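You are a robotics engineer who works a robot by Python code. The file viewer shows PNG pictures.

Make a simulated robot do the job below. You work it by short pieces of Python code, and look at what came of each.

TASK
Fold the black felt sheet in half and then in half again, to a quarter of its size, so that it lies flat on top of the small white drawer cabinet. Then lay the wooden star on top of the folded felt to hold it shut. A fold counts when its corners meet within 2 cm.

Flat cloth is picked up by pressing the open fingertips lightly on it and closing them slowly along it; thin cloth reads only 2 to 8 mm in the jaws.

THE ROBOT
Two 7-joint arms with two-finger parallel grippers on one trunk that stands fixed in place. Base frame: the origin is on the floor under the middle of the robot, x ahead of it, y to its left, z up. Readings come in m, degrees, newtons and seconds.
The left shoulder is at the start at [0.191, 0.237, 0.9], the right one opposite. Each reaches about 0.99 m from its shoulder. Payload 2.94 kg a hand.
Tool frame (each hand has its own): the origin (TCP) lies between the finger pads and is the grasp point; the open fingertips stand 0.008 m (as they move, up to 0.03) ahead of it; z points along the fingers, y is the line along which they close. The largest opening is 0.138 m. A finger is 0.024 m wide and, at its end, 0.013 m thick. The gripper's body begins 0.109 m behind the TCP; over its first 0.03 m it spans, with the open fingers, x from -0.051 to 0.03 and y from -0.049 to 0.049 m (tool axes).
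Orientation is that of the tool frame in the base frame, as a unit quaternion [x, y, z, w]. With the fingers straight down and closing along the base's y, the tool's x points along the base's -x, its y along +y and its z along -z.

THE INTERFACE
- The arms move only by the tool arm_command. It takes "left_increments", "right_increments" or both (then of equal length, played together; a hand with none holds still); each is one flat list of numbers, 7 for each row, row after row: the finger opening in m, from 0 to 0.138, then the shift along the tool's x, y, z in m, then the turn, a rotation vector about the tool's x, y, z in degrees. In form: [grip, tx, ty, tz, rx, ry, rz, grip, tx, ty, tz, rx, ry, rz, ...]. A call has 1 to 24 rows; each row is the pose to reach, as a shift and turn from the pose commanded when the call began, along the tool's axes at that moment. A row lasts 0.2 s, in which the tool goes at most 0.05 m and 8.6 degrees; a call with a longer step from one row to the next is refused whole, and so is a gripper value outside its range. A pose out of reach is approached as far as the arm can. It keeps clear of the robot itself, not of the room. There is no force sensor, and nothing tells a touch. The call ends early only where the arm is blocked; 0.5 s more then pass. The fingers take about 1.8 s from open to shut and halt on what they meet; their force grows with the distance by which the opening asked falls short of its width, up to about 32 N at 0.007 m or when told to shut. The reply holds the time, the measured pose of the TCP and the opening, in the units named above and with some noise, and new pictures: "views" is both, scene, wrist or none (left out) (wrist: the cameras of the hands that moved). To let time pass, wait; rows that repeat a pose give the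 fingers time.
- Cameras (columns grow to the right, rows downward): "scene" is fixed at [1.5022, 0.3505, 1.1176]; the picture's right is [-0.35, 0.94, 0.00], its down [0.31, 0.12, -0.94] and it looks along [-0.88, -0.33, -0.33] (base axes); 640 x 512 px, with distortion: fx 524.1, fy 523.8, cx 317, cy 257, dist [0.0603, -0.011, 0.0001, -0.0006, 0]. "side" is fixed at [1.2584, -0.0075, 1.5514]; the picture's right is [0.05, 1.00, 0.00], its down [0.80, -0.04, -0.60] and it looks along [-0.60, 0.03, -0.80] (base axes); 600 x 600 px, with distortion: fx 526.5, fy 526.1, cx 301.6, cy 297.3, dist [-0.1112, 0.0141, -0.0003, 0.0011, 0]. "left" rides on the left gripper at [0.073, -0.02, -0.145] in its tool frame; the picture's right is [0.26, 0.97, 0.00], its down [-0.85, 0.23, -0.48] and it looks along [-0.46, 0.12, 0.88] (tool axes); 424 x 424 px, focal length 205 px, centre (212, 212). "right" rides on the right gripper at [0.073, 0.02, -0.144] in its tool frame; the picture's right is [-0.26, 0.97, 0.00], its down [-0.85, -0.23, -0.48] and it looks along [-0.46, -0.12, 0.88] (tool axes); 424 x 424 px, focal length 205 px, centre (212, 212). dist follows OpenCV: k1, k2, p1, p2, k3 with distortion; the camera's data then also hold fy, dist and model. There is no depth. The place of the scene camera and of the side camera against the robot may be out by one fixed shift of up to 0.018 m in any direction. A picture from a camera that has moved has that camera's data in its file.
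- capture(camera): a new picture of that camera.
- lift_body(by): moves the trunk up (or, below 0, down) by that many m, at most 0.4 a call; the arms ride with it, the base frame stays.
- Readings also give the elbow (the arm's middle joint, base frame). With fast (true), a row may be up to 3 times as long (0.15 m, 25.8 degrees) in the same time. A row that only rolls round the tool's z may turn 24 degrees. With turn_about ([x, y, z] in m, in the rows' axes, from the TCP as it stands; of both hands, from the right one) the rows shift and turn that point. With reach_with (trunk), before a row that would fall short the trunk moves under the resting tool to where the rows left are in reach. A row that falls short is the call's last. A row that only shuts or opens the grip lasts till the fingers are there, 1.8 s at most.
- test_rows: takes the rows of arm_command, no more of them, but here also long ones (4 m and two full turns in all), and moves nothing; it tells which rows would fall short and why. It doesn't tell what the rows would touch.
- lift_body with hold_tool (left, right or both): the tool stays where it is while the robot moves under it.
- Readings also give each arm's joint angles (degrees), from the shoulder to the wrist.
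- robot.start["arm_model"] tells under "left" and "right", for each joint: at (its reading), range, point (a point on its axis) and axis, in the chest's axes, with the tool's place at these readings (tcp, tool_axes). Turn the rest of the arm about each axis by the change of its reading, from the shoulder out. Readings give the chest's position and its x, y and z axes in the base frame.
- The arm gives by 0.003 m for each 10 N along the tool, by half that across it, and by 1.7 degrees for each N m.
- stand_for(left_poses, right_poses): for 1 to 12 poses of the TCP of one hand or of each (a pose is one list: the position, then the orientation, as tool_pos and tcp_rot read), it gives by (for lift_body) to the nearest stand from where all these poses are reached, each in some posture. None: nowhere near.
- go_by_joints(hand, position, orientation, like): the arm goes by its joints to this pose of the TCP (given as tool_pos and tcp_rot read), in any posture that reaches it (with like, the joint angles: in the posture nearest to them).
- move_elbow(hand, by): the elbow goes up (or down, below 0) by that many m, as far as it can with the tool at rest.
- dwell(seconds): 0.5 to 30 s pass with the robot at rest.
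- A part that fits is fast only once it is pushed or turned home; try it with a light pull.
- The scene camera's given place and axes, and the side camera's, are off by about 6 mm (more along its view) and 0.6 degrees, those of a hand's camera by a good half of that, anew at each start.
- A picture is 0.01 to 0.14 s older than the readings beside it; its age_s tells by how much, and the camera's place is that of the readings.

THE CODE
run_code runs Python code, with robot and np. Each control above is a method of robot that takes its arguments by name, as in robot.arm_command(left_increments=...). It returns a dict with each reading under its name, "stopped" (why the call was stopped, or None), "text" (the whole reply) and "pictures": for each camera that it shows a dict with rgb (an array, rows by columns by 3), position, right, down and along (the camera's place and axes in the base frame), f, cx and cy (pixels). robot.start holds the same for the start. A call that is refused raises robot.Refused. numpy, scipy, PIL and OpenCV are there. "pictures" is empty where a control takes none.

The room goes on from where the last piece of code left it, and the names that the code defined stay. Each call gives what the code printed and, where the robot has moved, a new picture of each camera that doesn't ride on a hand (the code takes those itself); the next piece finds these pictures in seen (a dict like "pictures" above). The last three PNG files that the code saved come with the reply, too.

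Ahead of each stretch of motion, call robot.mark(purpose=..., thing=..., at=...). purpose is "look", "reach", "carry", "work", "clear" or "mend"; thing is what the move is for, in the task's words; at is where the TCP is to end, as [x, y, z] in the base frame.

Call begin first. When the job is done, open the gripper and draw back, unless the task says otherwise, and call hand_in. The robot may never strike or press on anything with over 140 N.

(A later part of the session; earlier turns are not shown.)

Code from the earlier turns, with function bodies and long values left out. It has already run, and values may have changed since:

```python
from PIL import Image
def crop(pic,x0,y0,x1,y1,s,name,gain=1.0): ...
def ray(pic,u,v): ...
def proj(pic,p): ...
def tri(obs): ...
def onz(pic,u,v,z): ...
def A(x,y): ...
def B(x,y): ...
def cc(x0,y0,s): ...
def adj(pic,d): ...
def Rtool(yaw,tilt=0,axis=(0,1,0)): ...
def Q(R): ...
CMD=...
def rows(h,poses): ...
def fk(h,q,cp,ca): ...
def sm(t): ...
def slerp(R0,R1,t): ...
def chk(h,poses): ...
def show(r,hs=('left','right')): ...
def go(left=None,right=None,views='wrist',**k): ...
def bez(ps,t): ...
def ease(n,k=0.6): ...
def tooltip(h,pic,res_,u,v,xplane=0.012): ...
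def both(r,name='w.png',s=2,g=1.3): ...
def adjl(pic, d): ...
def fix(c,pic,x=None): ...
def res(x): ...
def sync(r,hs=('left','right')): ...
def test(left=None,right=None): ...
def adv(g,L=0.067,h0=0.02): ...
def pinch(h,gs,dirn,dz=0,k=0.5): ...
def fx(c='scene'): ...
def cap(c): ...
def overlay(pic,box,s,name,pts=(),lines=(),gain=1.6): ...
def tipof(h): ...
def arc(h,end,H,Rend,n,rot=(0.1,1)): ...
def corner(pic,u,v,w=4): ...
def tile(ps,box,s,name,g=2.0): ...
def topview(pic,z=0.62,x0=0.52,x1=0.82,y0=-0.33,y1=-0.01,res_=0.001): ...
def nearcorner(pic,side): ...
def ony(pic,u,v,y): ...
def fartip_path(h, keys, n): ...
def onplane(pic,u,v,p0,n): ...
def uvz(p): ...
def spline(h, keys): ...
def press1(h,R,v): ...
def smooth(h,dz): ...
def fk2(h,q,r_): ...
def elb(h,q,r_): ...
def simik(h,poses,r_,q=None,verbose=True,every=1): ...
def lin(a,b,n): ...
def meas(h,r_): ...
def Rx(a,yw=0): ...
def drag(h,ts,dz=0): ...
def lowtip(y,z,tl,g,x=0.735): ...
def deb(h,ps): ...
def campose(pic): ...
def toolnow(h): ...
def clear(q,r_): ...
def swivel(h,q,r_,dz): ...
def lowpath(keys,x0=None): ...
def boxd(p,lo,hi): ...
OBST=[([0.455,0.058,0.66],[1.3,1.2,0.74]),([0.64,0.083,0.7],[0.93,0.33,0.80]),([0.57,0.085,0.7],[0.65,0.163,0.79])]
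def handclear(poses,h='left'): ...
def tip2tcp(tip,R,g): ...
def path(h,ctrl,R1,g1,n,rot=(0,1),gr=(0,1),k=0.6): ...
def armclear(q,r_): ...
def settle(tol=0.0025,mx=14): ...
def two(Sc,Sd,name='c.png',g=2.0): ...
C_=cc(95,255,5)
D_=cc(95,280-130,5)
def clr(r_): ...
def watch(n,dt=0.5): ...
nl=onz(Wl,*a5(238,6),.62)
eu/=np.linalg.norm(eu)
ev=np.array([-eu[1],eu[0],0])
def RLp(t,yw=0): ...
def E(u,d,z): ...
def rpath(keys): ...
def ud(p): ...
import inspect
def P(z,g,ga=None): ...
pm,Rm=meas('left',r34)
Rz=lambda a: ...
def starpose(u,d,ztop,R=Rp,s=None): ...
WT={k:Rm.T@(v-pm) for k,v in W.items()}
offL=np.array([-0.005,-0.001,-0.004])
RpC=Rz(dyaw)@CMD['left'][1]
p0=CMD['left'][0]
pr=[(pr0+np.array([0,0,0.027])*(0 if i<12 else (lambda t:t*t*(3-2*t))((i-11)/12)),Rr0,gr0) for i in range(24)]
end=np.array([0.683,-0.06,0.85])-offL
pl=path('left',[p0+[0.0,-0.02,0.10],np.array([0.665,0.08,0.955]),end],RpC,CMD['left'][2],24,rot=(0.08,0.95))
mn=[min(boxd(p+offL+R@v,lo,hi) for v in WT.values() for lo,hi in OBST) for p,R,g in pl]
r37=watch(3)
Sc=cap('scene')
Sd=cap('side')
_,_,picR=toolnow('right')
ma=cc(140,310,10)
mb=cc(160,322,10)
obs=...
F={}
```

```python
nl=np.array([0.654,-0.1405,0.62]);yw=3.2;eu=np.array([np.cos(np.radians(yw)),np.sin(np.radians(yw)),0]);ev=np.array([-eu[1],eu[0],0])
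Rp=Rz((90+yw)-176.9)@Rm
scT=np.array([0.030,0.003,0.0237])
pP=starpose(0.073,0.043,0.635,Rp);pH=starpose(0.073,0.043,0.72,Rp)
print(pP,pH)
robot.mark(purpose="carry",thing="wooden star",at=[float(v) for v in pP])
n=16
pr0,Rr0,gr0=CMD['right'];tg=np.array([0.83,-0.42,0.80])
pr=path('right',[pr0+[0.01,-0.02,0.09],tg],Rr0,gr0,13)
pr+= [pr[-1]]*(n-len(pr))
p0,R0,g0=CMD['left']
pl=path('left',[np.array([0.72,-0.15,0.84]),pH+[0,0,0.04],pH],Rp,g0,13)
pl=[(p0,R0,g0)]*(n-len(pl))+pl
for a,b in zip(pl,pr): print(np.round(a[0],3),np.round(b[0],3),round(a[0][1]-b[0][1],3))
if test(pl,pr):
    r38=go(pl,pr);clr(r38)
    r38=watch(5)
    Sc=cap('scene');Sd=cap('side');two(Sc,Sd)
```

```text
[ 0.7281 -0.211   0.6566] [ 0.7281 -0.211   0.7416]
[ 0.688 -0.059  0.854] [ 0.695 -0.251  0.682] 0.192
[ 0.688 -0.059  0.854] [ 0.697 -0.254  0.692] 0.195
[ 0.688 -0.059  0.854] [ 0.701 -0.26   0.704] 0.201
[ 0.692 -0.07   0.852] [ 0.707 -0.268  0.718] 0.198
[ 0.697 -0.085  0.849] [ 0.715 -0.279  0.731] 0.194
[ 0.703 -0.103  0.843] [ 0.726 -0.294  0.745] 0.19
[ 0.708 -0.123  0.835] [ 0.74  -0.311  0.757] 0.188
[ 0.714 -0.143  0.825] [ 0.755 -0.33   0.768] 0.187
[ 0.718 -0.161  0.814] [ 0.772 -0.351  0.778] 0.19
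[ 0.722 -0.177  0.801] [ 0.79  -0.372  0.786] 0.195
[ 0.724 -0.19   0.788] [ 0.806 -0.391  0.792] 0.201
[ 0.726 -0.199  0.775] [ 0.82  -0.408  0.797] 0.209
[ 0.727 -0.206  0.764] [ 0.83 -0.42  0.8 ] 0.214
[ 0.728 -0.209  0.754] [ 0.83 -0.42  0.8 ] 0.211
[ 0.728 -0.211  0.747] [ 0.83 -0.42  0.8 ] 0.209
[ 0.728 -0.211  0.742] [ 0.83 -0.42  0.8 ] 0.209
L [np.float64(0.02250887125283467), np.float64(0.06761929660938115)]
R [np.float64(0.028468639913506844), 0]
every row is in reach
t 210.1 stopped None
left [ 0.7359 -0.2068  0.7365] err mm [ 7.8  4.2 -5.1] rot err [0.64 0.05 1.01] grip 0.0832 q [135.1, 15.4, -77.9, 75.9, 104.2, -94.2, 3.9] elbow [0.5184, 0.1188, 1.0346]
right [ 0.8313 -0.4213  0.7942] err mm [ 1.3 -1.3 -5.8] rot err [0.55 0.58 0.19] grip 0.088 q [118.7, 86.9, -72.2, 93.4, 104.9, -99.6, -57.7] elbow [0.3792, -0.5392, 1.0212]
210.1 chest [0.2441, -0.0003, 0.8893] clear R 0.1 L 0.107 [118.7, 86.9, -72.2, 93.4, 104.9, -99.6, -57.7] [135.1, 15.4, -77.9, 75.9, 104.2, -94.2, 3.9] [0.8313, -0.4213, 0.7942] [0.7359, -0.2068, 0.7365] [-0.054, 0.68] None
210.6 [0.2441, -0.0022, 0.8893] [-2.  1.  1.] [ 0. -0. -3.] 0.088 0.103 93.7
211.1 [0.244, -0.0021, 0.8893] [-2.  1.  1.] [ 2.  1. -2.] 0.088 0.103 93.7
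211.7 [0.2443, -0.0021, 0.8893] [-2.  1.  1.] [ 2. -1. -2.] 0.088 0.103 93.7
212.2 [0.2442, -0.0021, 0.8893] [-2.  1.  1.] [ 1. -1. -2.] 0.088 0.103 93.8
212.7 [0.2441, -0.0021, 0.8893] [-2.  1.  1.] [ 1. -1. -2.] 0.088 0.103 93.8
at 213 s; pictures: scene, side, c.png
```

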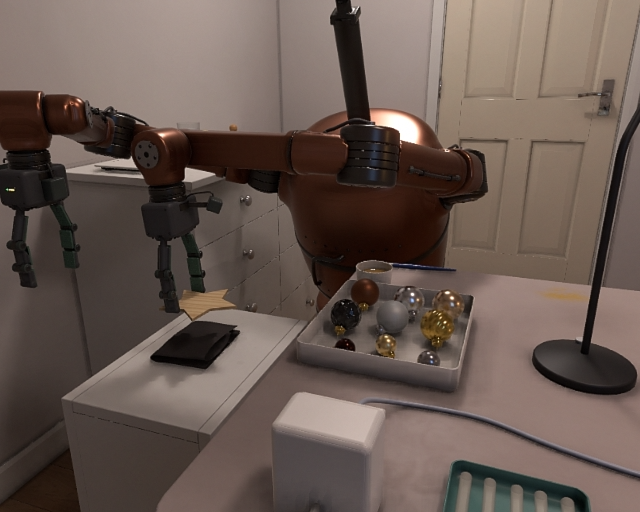

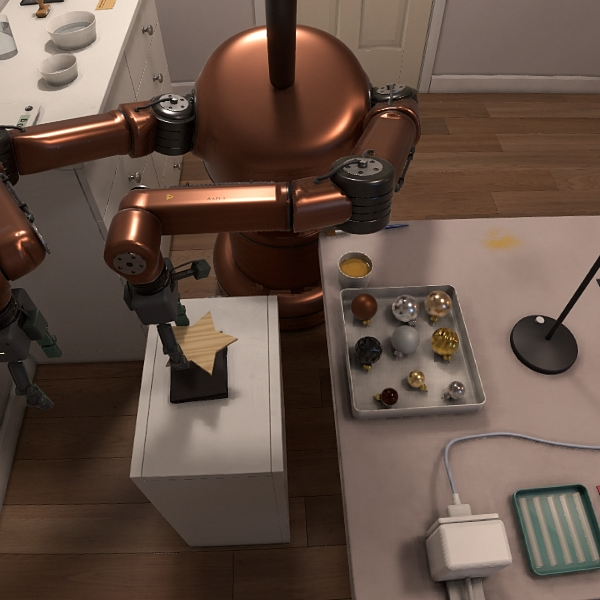

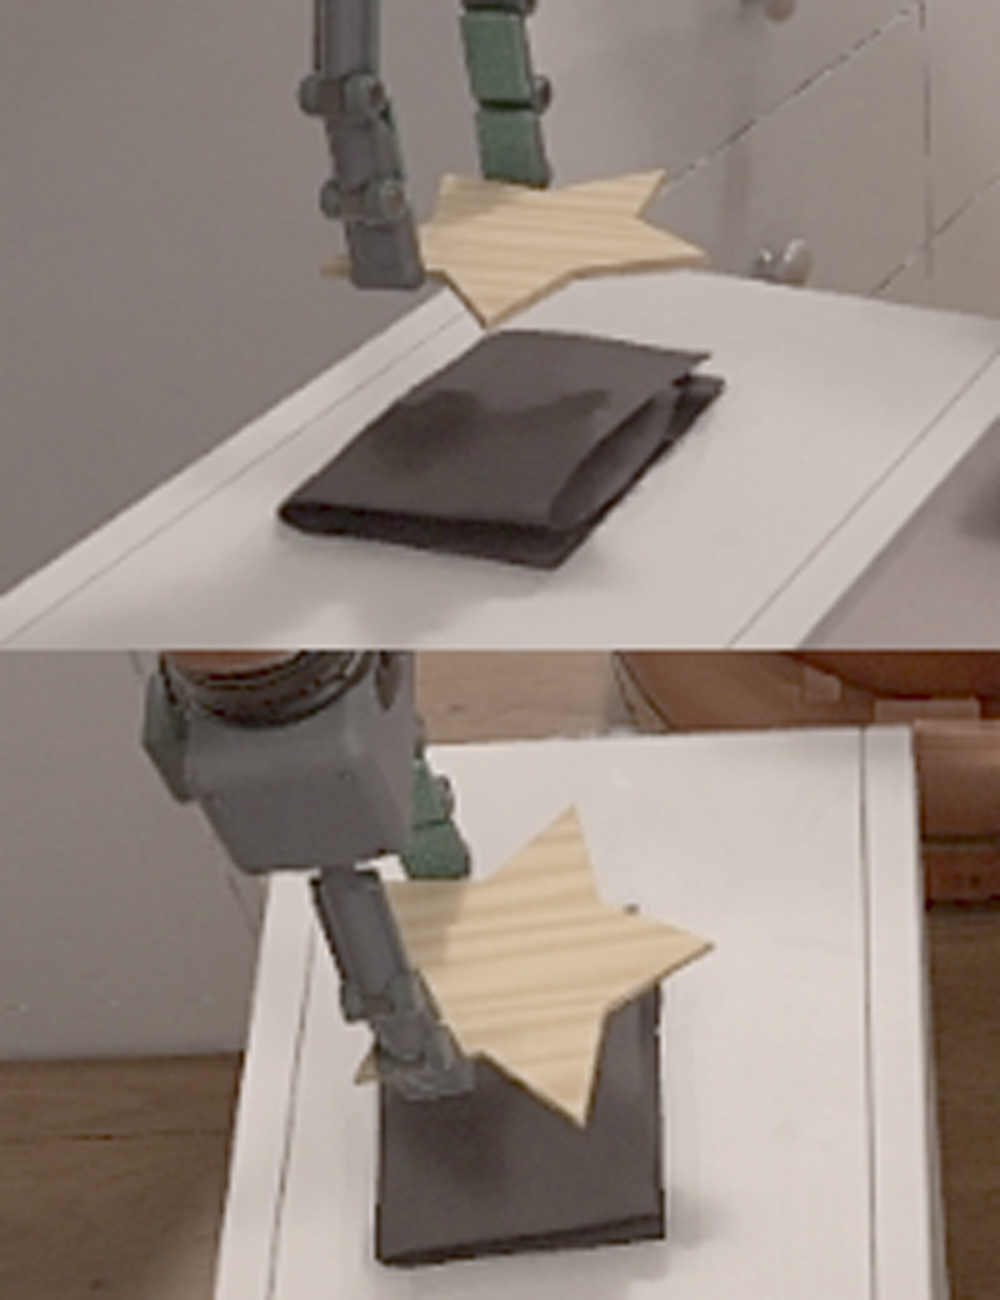

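```python
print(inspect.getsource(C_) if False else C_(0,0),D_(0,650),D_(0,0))
c1=cc(95,255,5);d1=lambda x,y:cc(95,280,5)(x,y-650)
obs=dict(head=((708,258),(714,944)),arm_near=((665,170),(574,803)),arm_far=((487,324),(585,1126)),leg_far=((320,268),(356,1080)),
 nlb=((724,380),None),flb=((555,568),(663,1237)),fr=((279,513),(378,1258)),nlt=((712,355),(638,905)))
for k,(a,b) in obs.items():
    if b: 
        p_,e=tri([(Sc,*c1(*a)),(Sd,*d1(*b))]);print(k,ud(p_),np.round(e,4))
    else: print(k,ud(onz(Sc,*c1(*a),0.63)))
pm3,Rm3=meas('left',r38)
print('pred')
for k in('h','a1','a2','l1','l2'): print(k,ud(pm3+Rm3@WT[k]))
```

```text
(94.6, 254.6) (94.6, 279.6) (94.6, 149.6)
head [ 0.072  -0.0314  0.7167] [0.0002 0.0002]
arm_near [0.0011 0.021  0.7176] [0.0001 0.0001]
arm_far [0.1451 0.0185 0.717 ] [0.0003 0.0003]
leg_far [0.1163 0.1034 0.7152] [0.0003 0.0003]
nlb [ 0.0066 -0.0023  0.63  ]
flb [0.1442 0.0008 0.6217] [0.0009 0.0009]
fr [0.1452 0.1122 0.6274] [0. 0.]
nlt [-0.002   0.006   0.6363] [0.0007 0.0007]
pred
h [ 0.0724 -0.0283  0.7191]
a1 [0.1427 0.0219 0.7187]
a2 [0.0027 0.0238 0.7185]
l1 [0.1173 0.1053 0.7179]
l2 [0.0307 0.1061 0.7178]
at 213 s; pictures: none, as the robot has not moved
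```

```python
p0,R0,g0=CMD['left']
dz=-0.083
ts=[0.08,0.22,0.39,0.55,0.68,0.78,0.86,0.92,0.96,0.99,1.0]
pl=[(p0+np.array([0,0,dz])*t-eu*0.001*t,R0,g0) for t in ts]
if test(pl,None):
    r39=go(pl,None);clr(r39)
    both(r39)
    Sc=cap('scene');Sd=cap('side');two(Sc,Sd)
```

```text
L [np.float64(0.014111024059224007), 0]
every row is in reach
t 215.9 stopped None
left [ 0.7283 -0.2091  0.6555] err mm [ 1.2  2.  -3.1] rot err [0.71 0.3  0.62] grip 0.0832 q [128.0, 13.7, -80.9, 78.8, 98.0, -89.5, 5.9] elbow [0.5334, 0.1183, 0.9878]
215.9 chest [0.244, -0.0021, 0.8893] clear R 0.103 L 0.058 [119.0, 87.0, -72.1, 93.7, 104.5, -100.0, -57.3] [128.0, 13.7, -80.9, 78.8, 98.0, -89.5, 5.9] [0.8279, -0.4191, 0.8011] [0.7283, -0.2091, 0.6555] [-0.063, 0.671] None
at 216 s; pictures: scene, side, w.png, c.png
```

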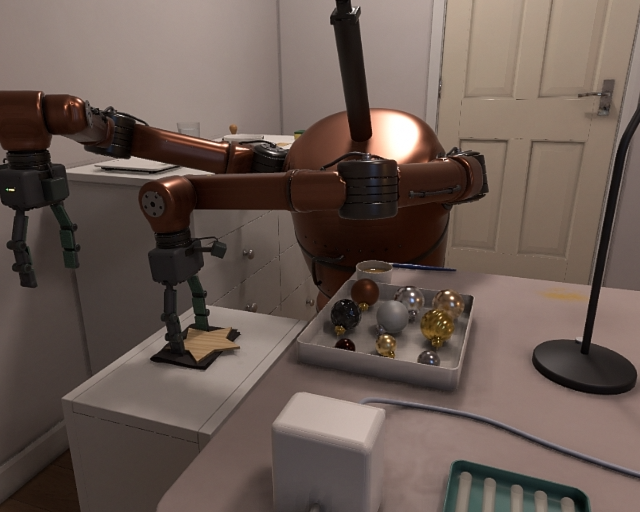

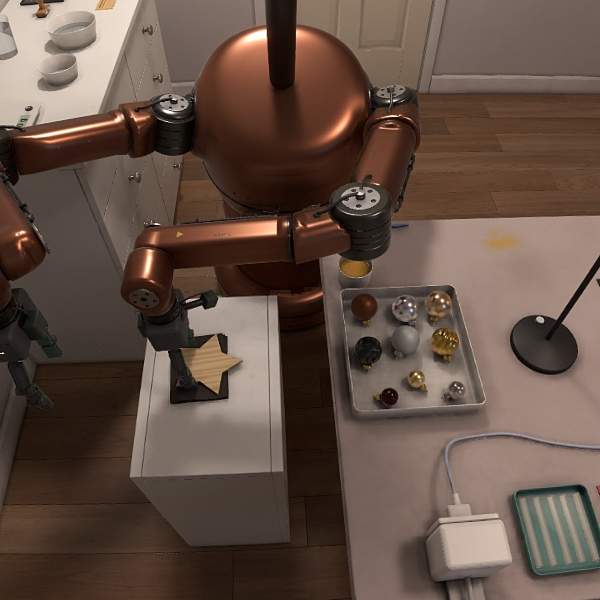

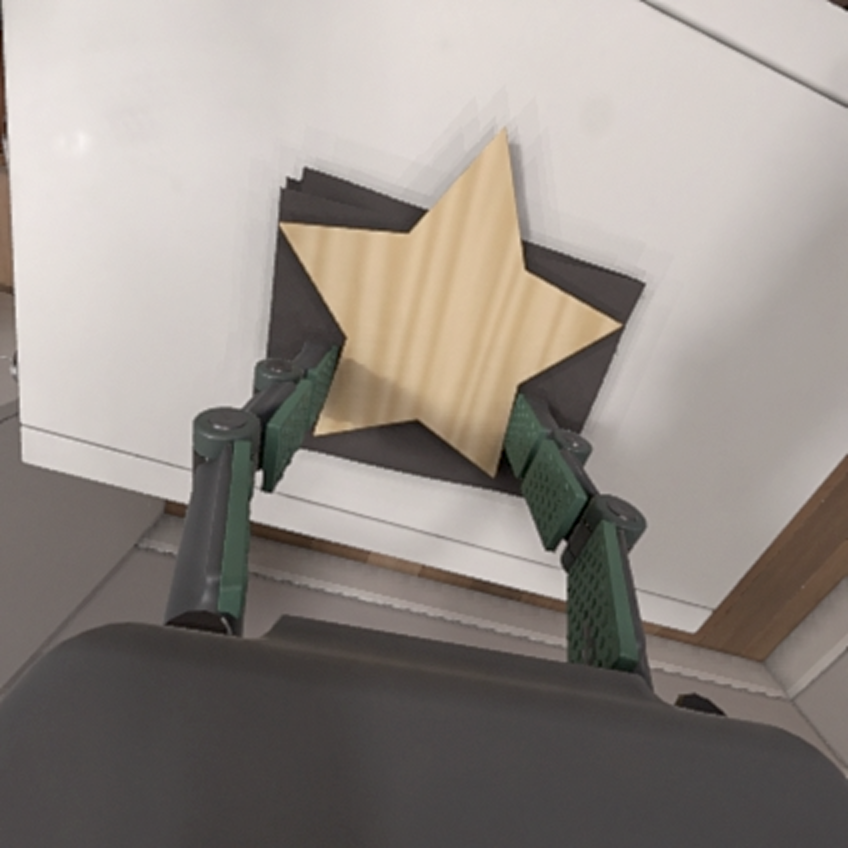

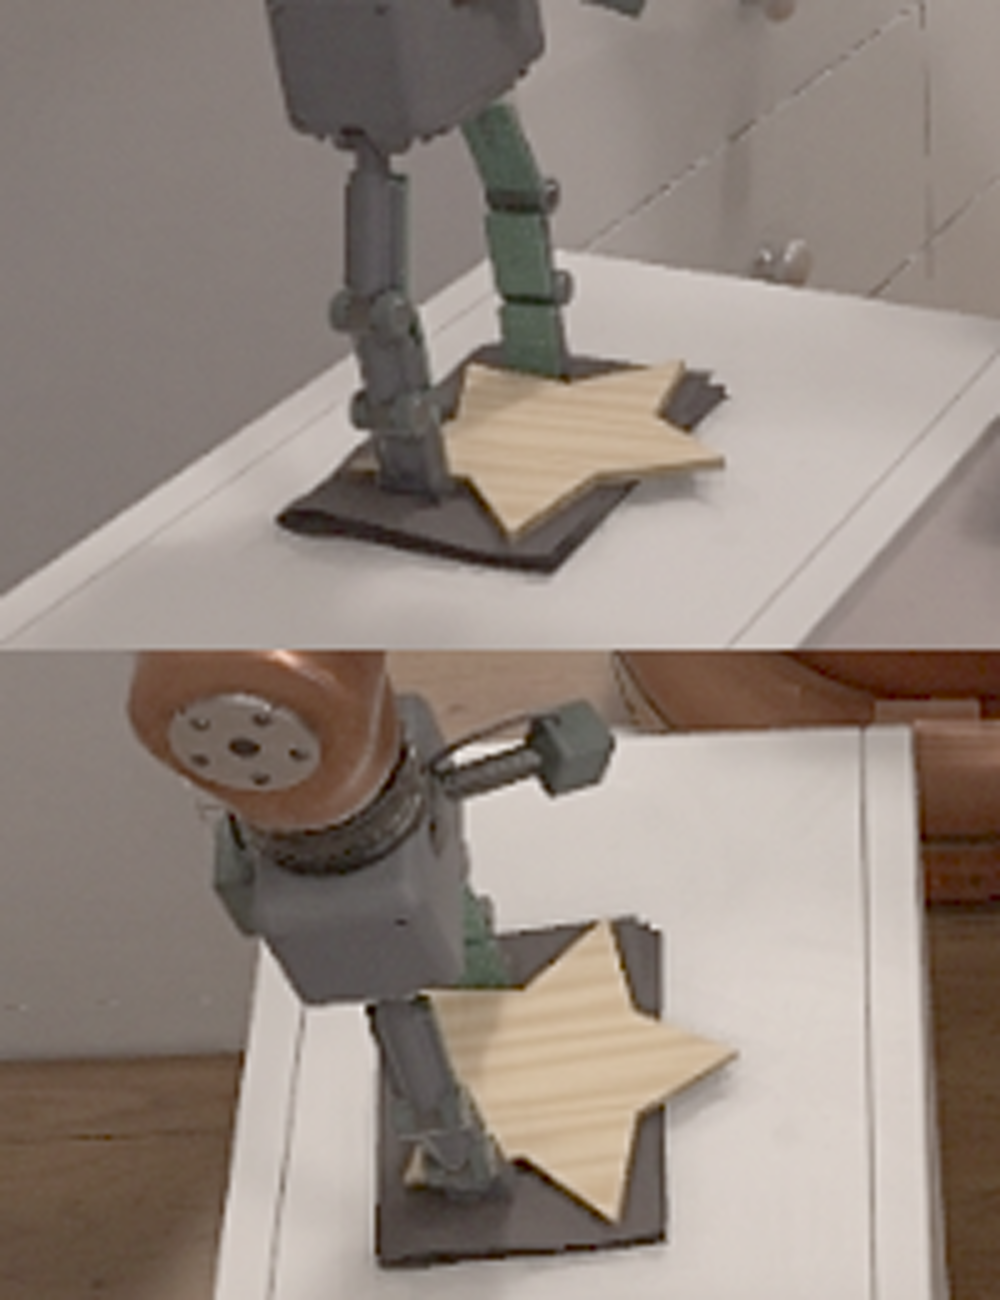

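```python
p0,R0,g0=CMD['left']
endp=p0+np.array([0.015,0.035,0.165])
robot.mark(purpose="clear",thing="wooden star",at=[float(v) for v in endp])
pl=[(p0,R0,0.082),(p0,R0,0.089),(p0,R0,0.096),(p0+[0,0,0.001],R0,0.102),(p0+[0,0,0.004],R0,0.102)]
b0=p0+[0,0,0.004]
pl+=[(bez([b0,b0+[0,0,0.07],b0+[0.004,0.008,0.125],endp],t),R0,0.102) for t in (0.035,0.10,0.2,0.33,0.48,0.64,0.79,0.9,0.97,1.0)]
if test(pl,None):
    r40=go(pl,None);clr(r40)
    r41=robot.dwell(seconds=2);clr(r41)
    _,_,picL6=toolnow('left')
    crop(picL6,120,170,290,320,6,'w.png',2.0)
    Sc=cap('scene');Sd=cap('side')
    crop(Sc,140,310,250,380,10,'a.png',2.0)
    crop(Sd,160,322,250,412,10,'b.png',2.0)
```

```text
L [np.float64(0.02605817121993885), 0]
every row is in reach
t 225.2 stopped None
left [ 0.741  -0.1763  0.8195] err mm [-1.1 -0.2 -4.1] rot err [0.48 0.07 0.28] grip 0.1016 q [140.3, 20.8, -73.9, 76.3, 109.0, -100.4, 1.2] elbow [0.5103, 0.1443, 1.0775]
225.2 chest [0.2442, -0.0003, 0.8881] clear R 0.102 L 0.148 [119.3, 87.2, -71.9, 93.9, 104.6, -100.3, -57.3] [140.3, 20.8, -73.9, 76.3, 109.0, -100.4, 1.2] [0.8276, -0.4188, 0.8012] [0.741, -0.1763, 0.8195] [-0.063, 0.671] None
227.2 chest [0.2441, -0.0004, 0.8881] clear R 0.102 L 0.148 [119.3, 87.2, -71.9, 93.9, 104.6, -100.3, -57.3] [140.3, 20.8, -73.9, 76.3, 109.0, -100.4, 1.3] [0.8276, -0.4189, 0.8013] [0.741, -0.1762, 0.8195] [-0.063, 0.671] None
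at 227 s; pictures: scene, side, w.png, a.png, b.png
```

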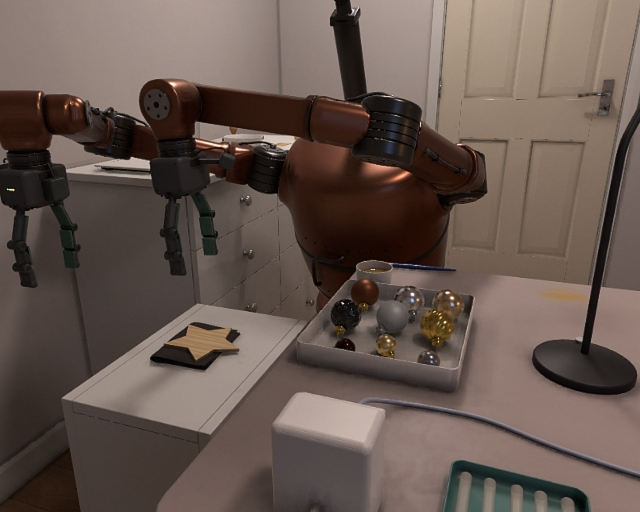

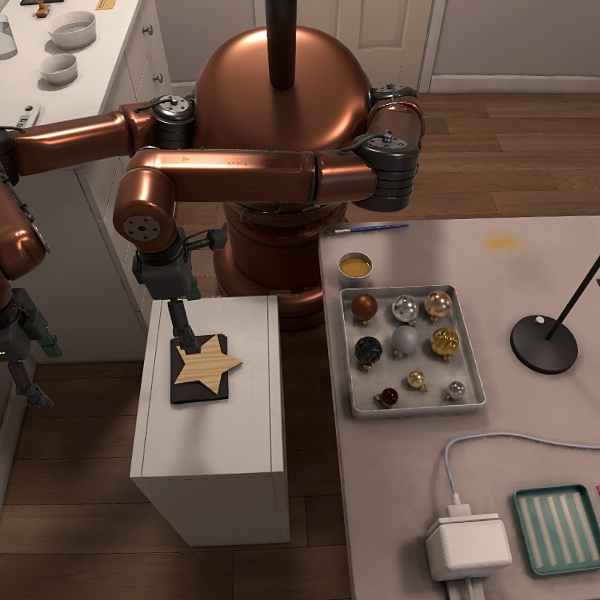

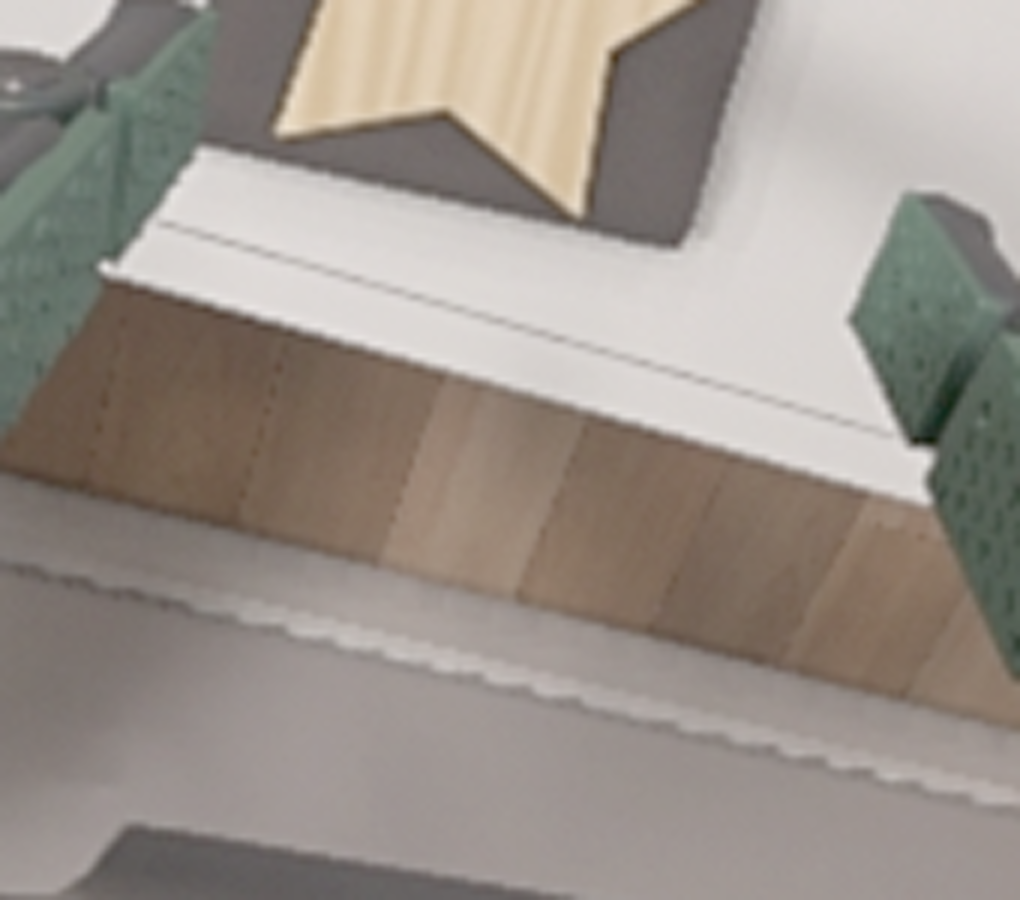

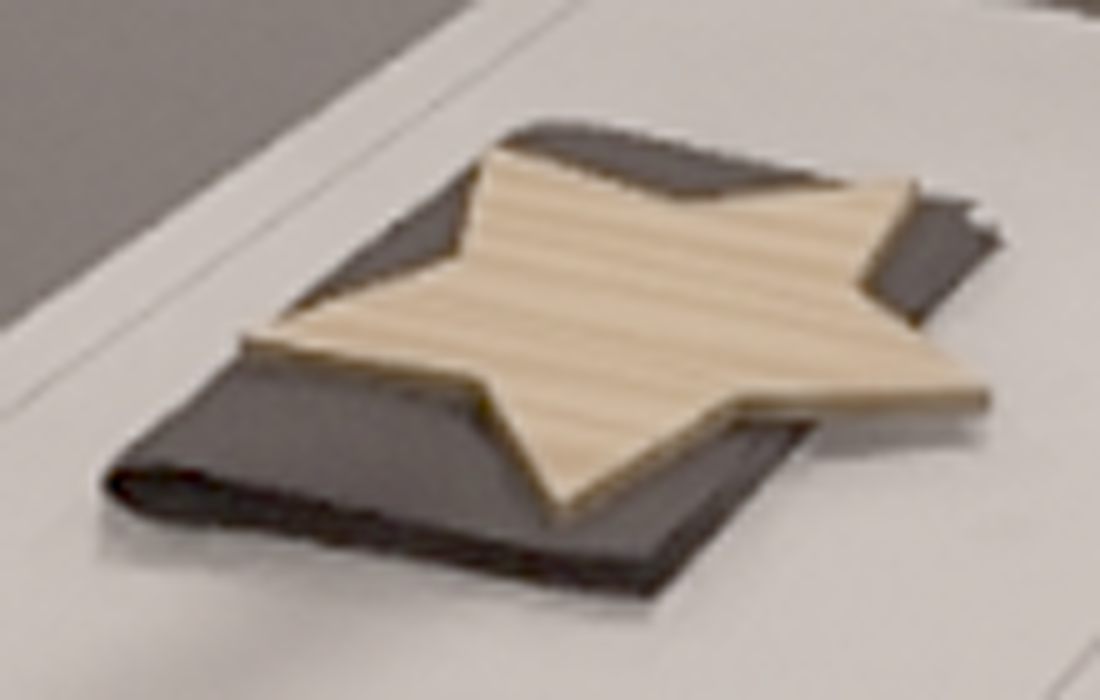

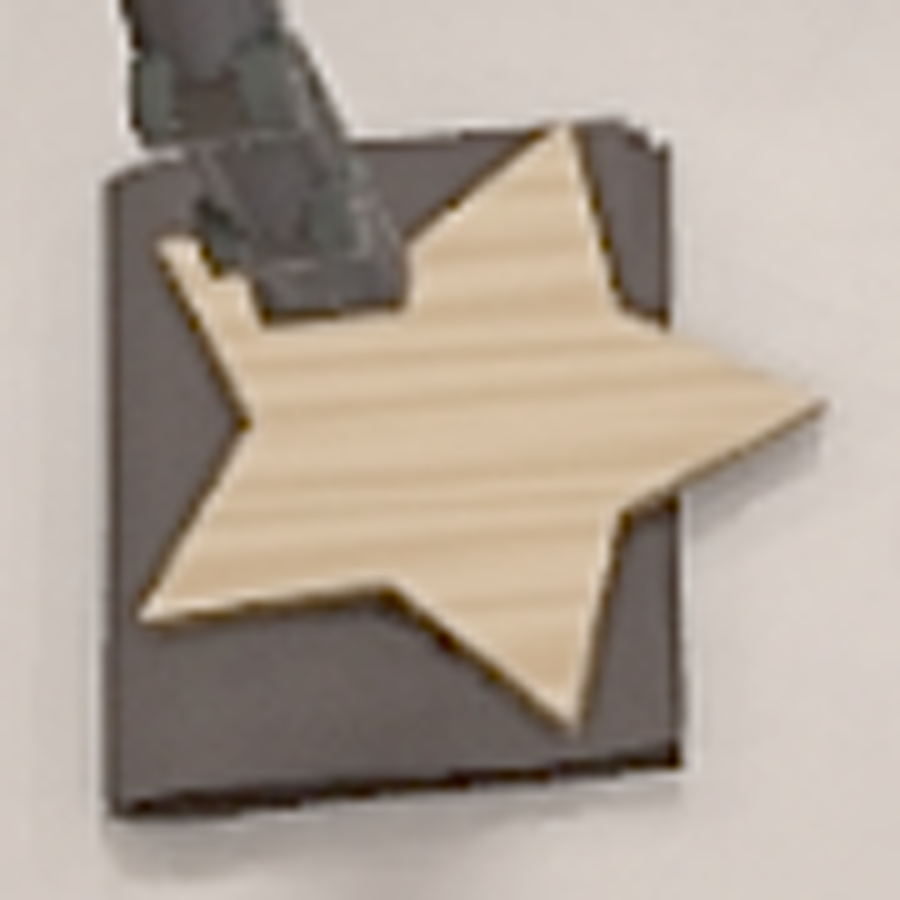

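```python
ma=cc(140,310,10);mb=cc(160,322,10)
obs=dict(nlb=((1003,240),(668,148)),nlt=((978,203),(622,120)),flb=((655,598),(683,767)),flt=((660,560),(678,745)),fr=((103,485),(108,812)),head=((990,392),(828,402)),leg_far=((243,337),(138,615)),arm_near=((915,183),(565,122)),arm_far=((562,510),(577,728)))
F={}
for k,(a,b) in obs.items():
    F[k],e=tri([(Sc,*ma(*a)),(Sd,*mb(*b))]);print(k,np.round(F[k],4),np.round(e,4))
print('near gap',np.linalg.norm(F['nlb']-F['nlt']),'far gap',np.linalg.norm(F['flb']-F['flt']))
crop(picL6,150,90,270,220,8,'w.png',2.2)
s0=robot.start['pictures']
Image.fromarray(np.hstack([s0['side']['rgb'],Sd['rgb']])).save('a.png')
Image.fromarray(np.hstack([s0['scene']['rgb'],Sc['rgb']])).save('b.png')
```

```text
nlb [ 0.6571 -0.1391  0.6215] [0. 0.]
nlt [ 0.6517 -0.1481  0.6255] [0.0005 0.0005]
flb [ 0.8009 -0.1322  0.6214] [0.0005 0.0005]
flt [ 0.799  -0.1322  0.6279] [0.0009 0.0009]
fr [ 0.8083 -0.2437  0.6273] [0.0003 0.0003]
head [ 0.7251 -0.1042  0.6288] [0.0004 0.0004]
leg_far [ 0.7723 -0.238   0.6404] [0.0004 0.0004]
arm_near [ 0.655  -0.1599  0.63  ] [0.0002 0.0002]
arm_far [ 0.7981 -0.1517  0.6342] [0.0001 0.0001]
near gap 0.011253901504014431 far gap 0.006805494188688639
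at 227 s; pictures: w.png, a.png, b.png
```

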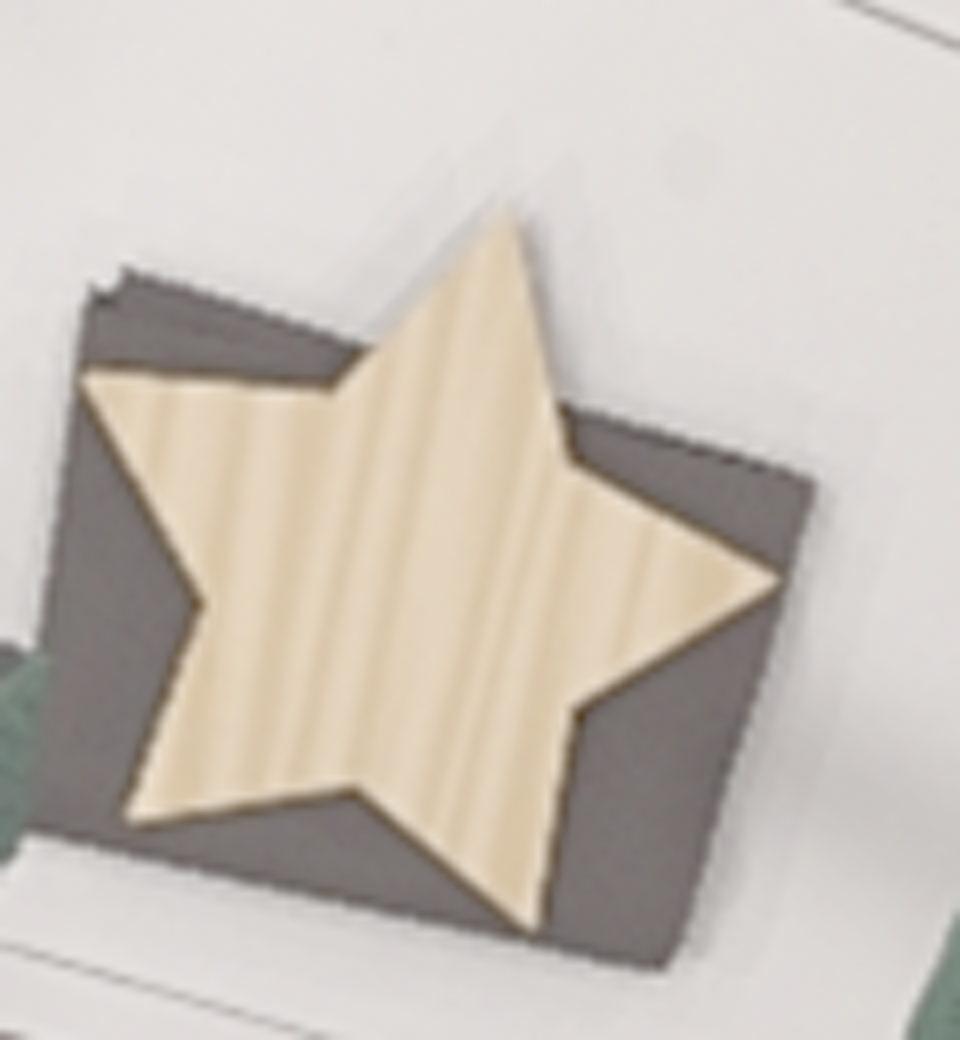

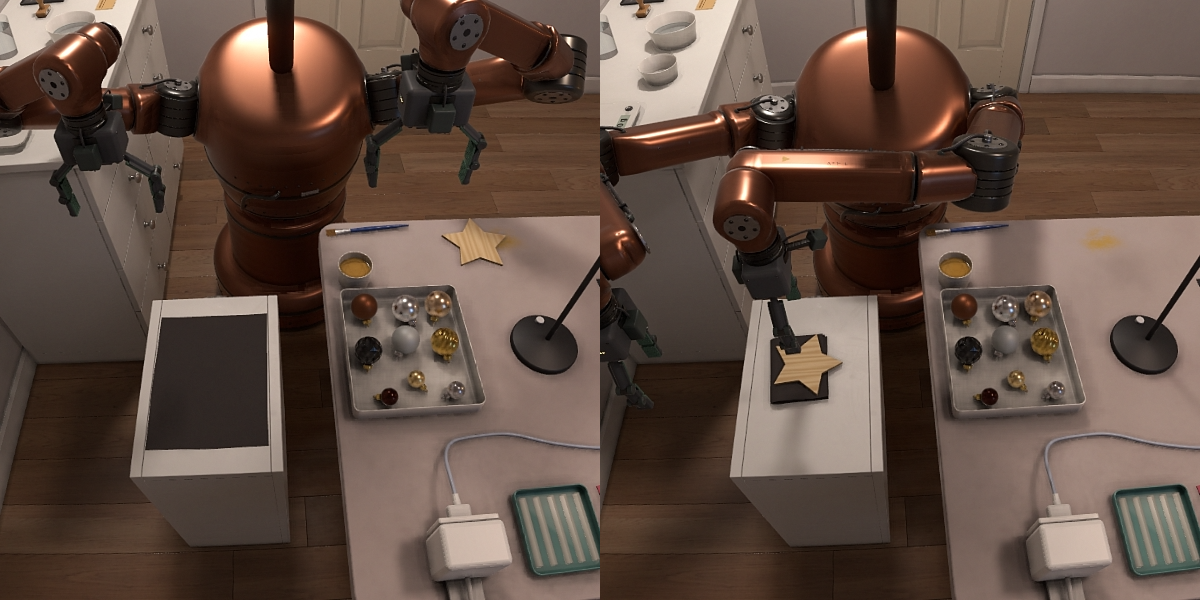

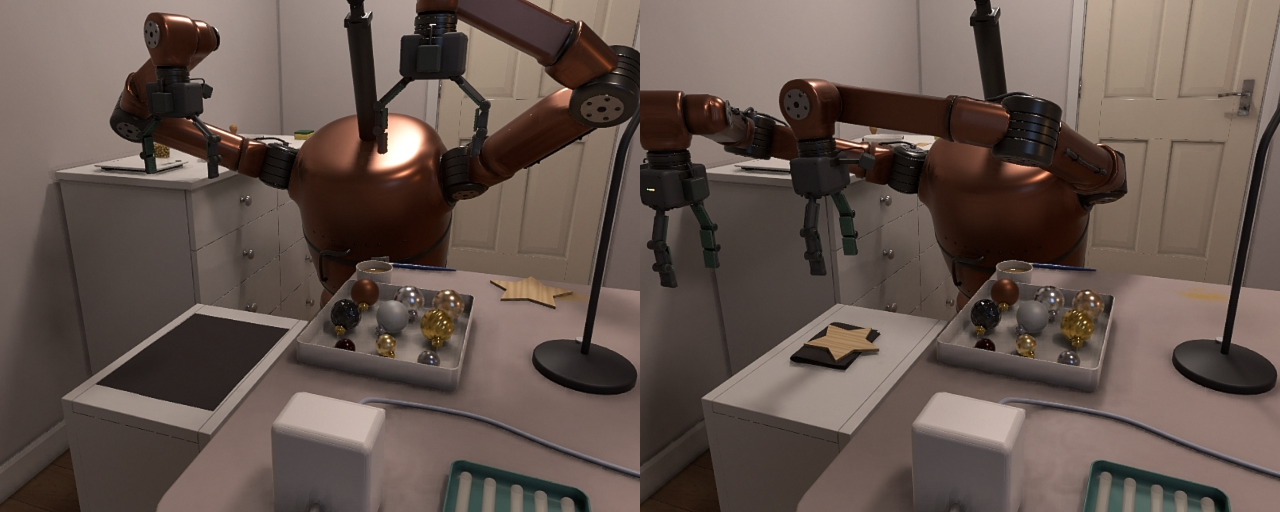

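Request:
hand_in()

```text
Handed in.
```

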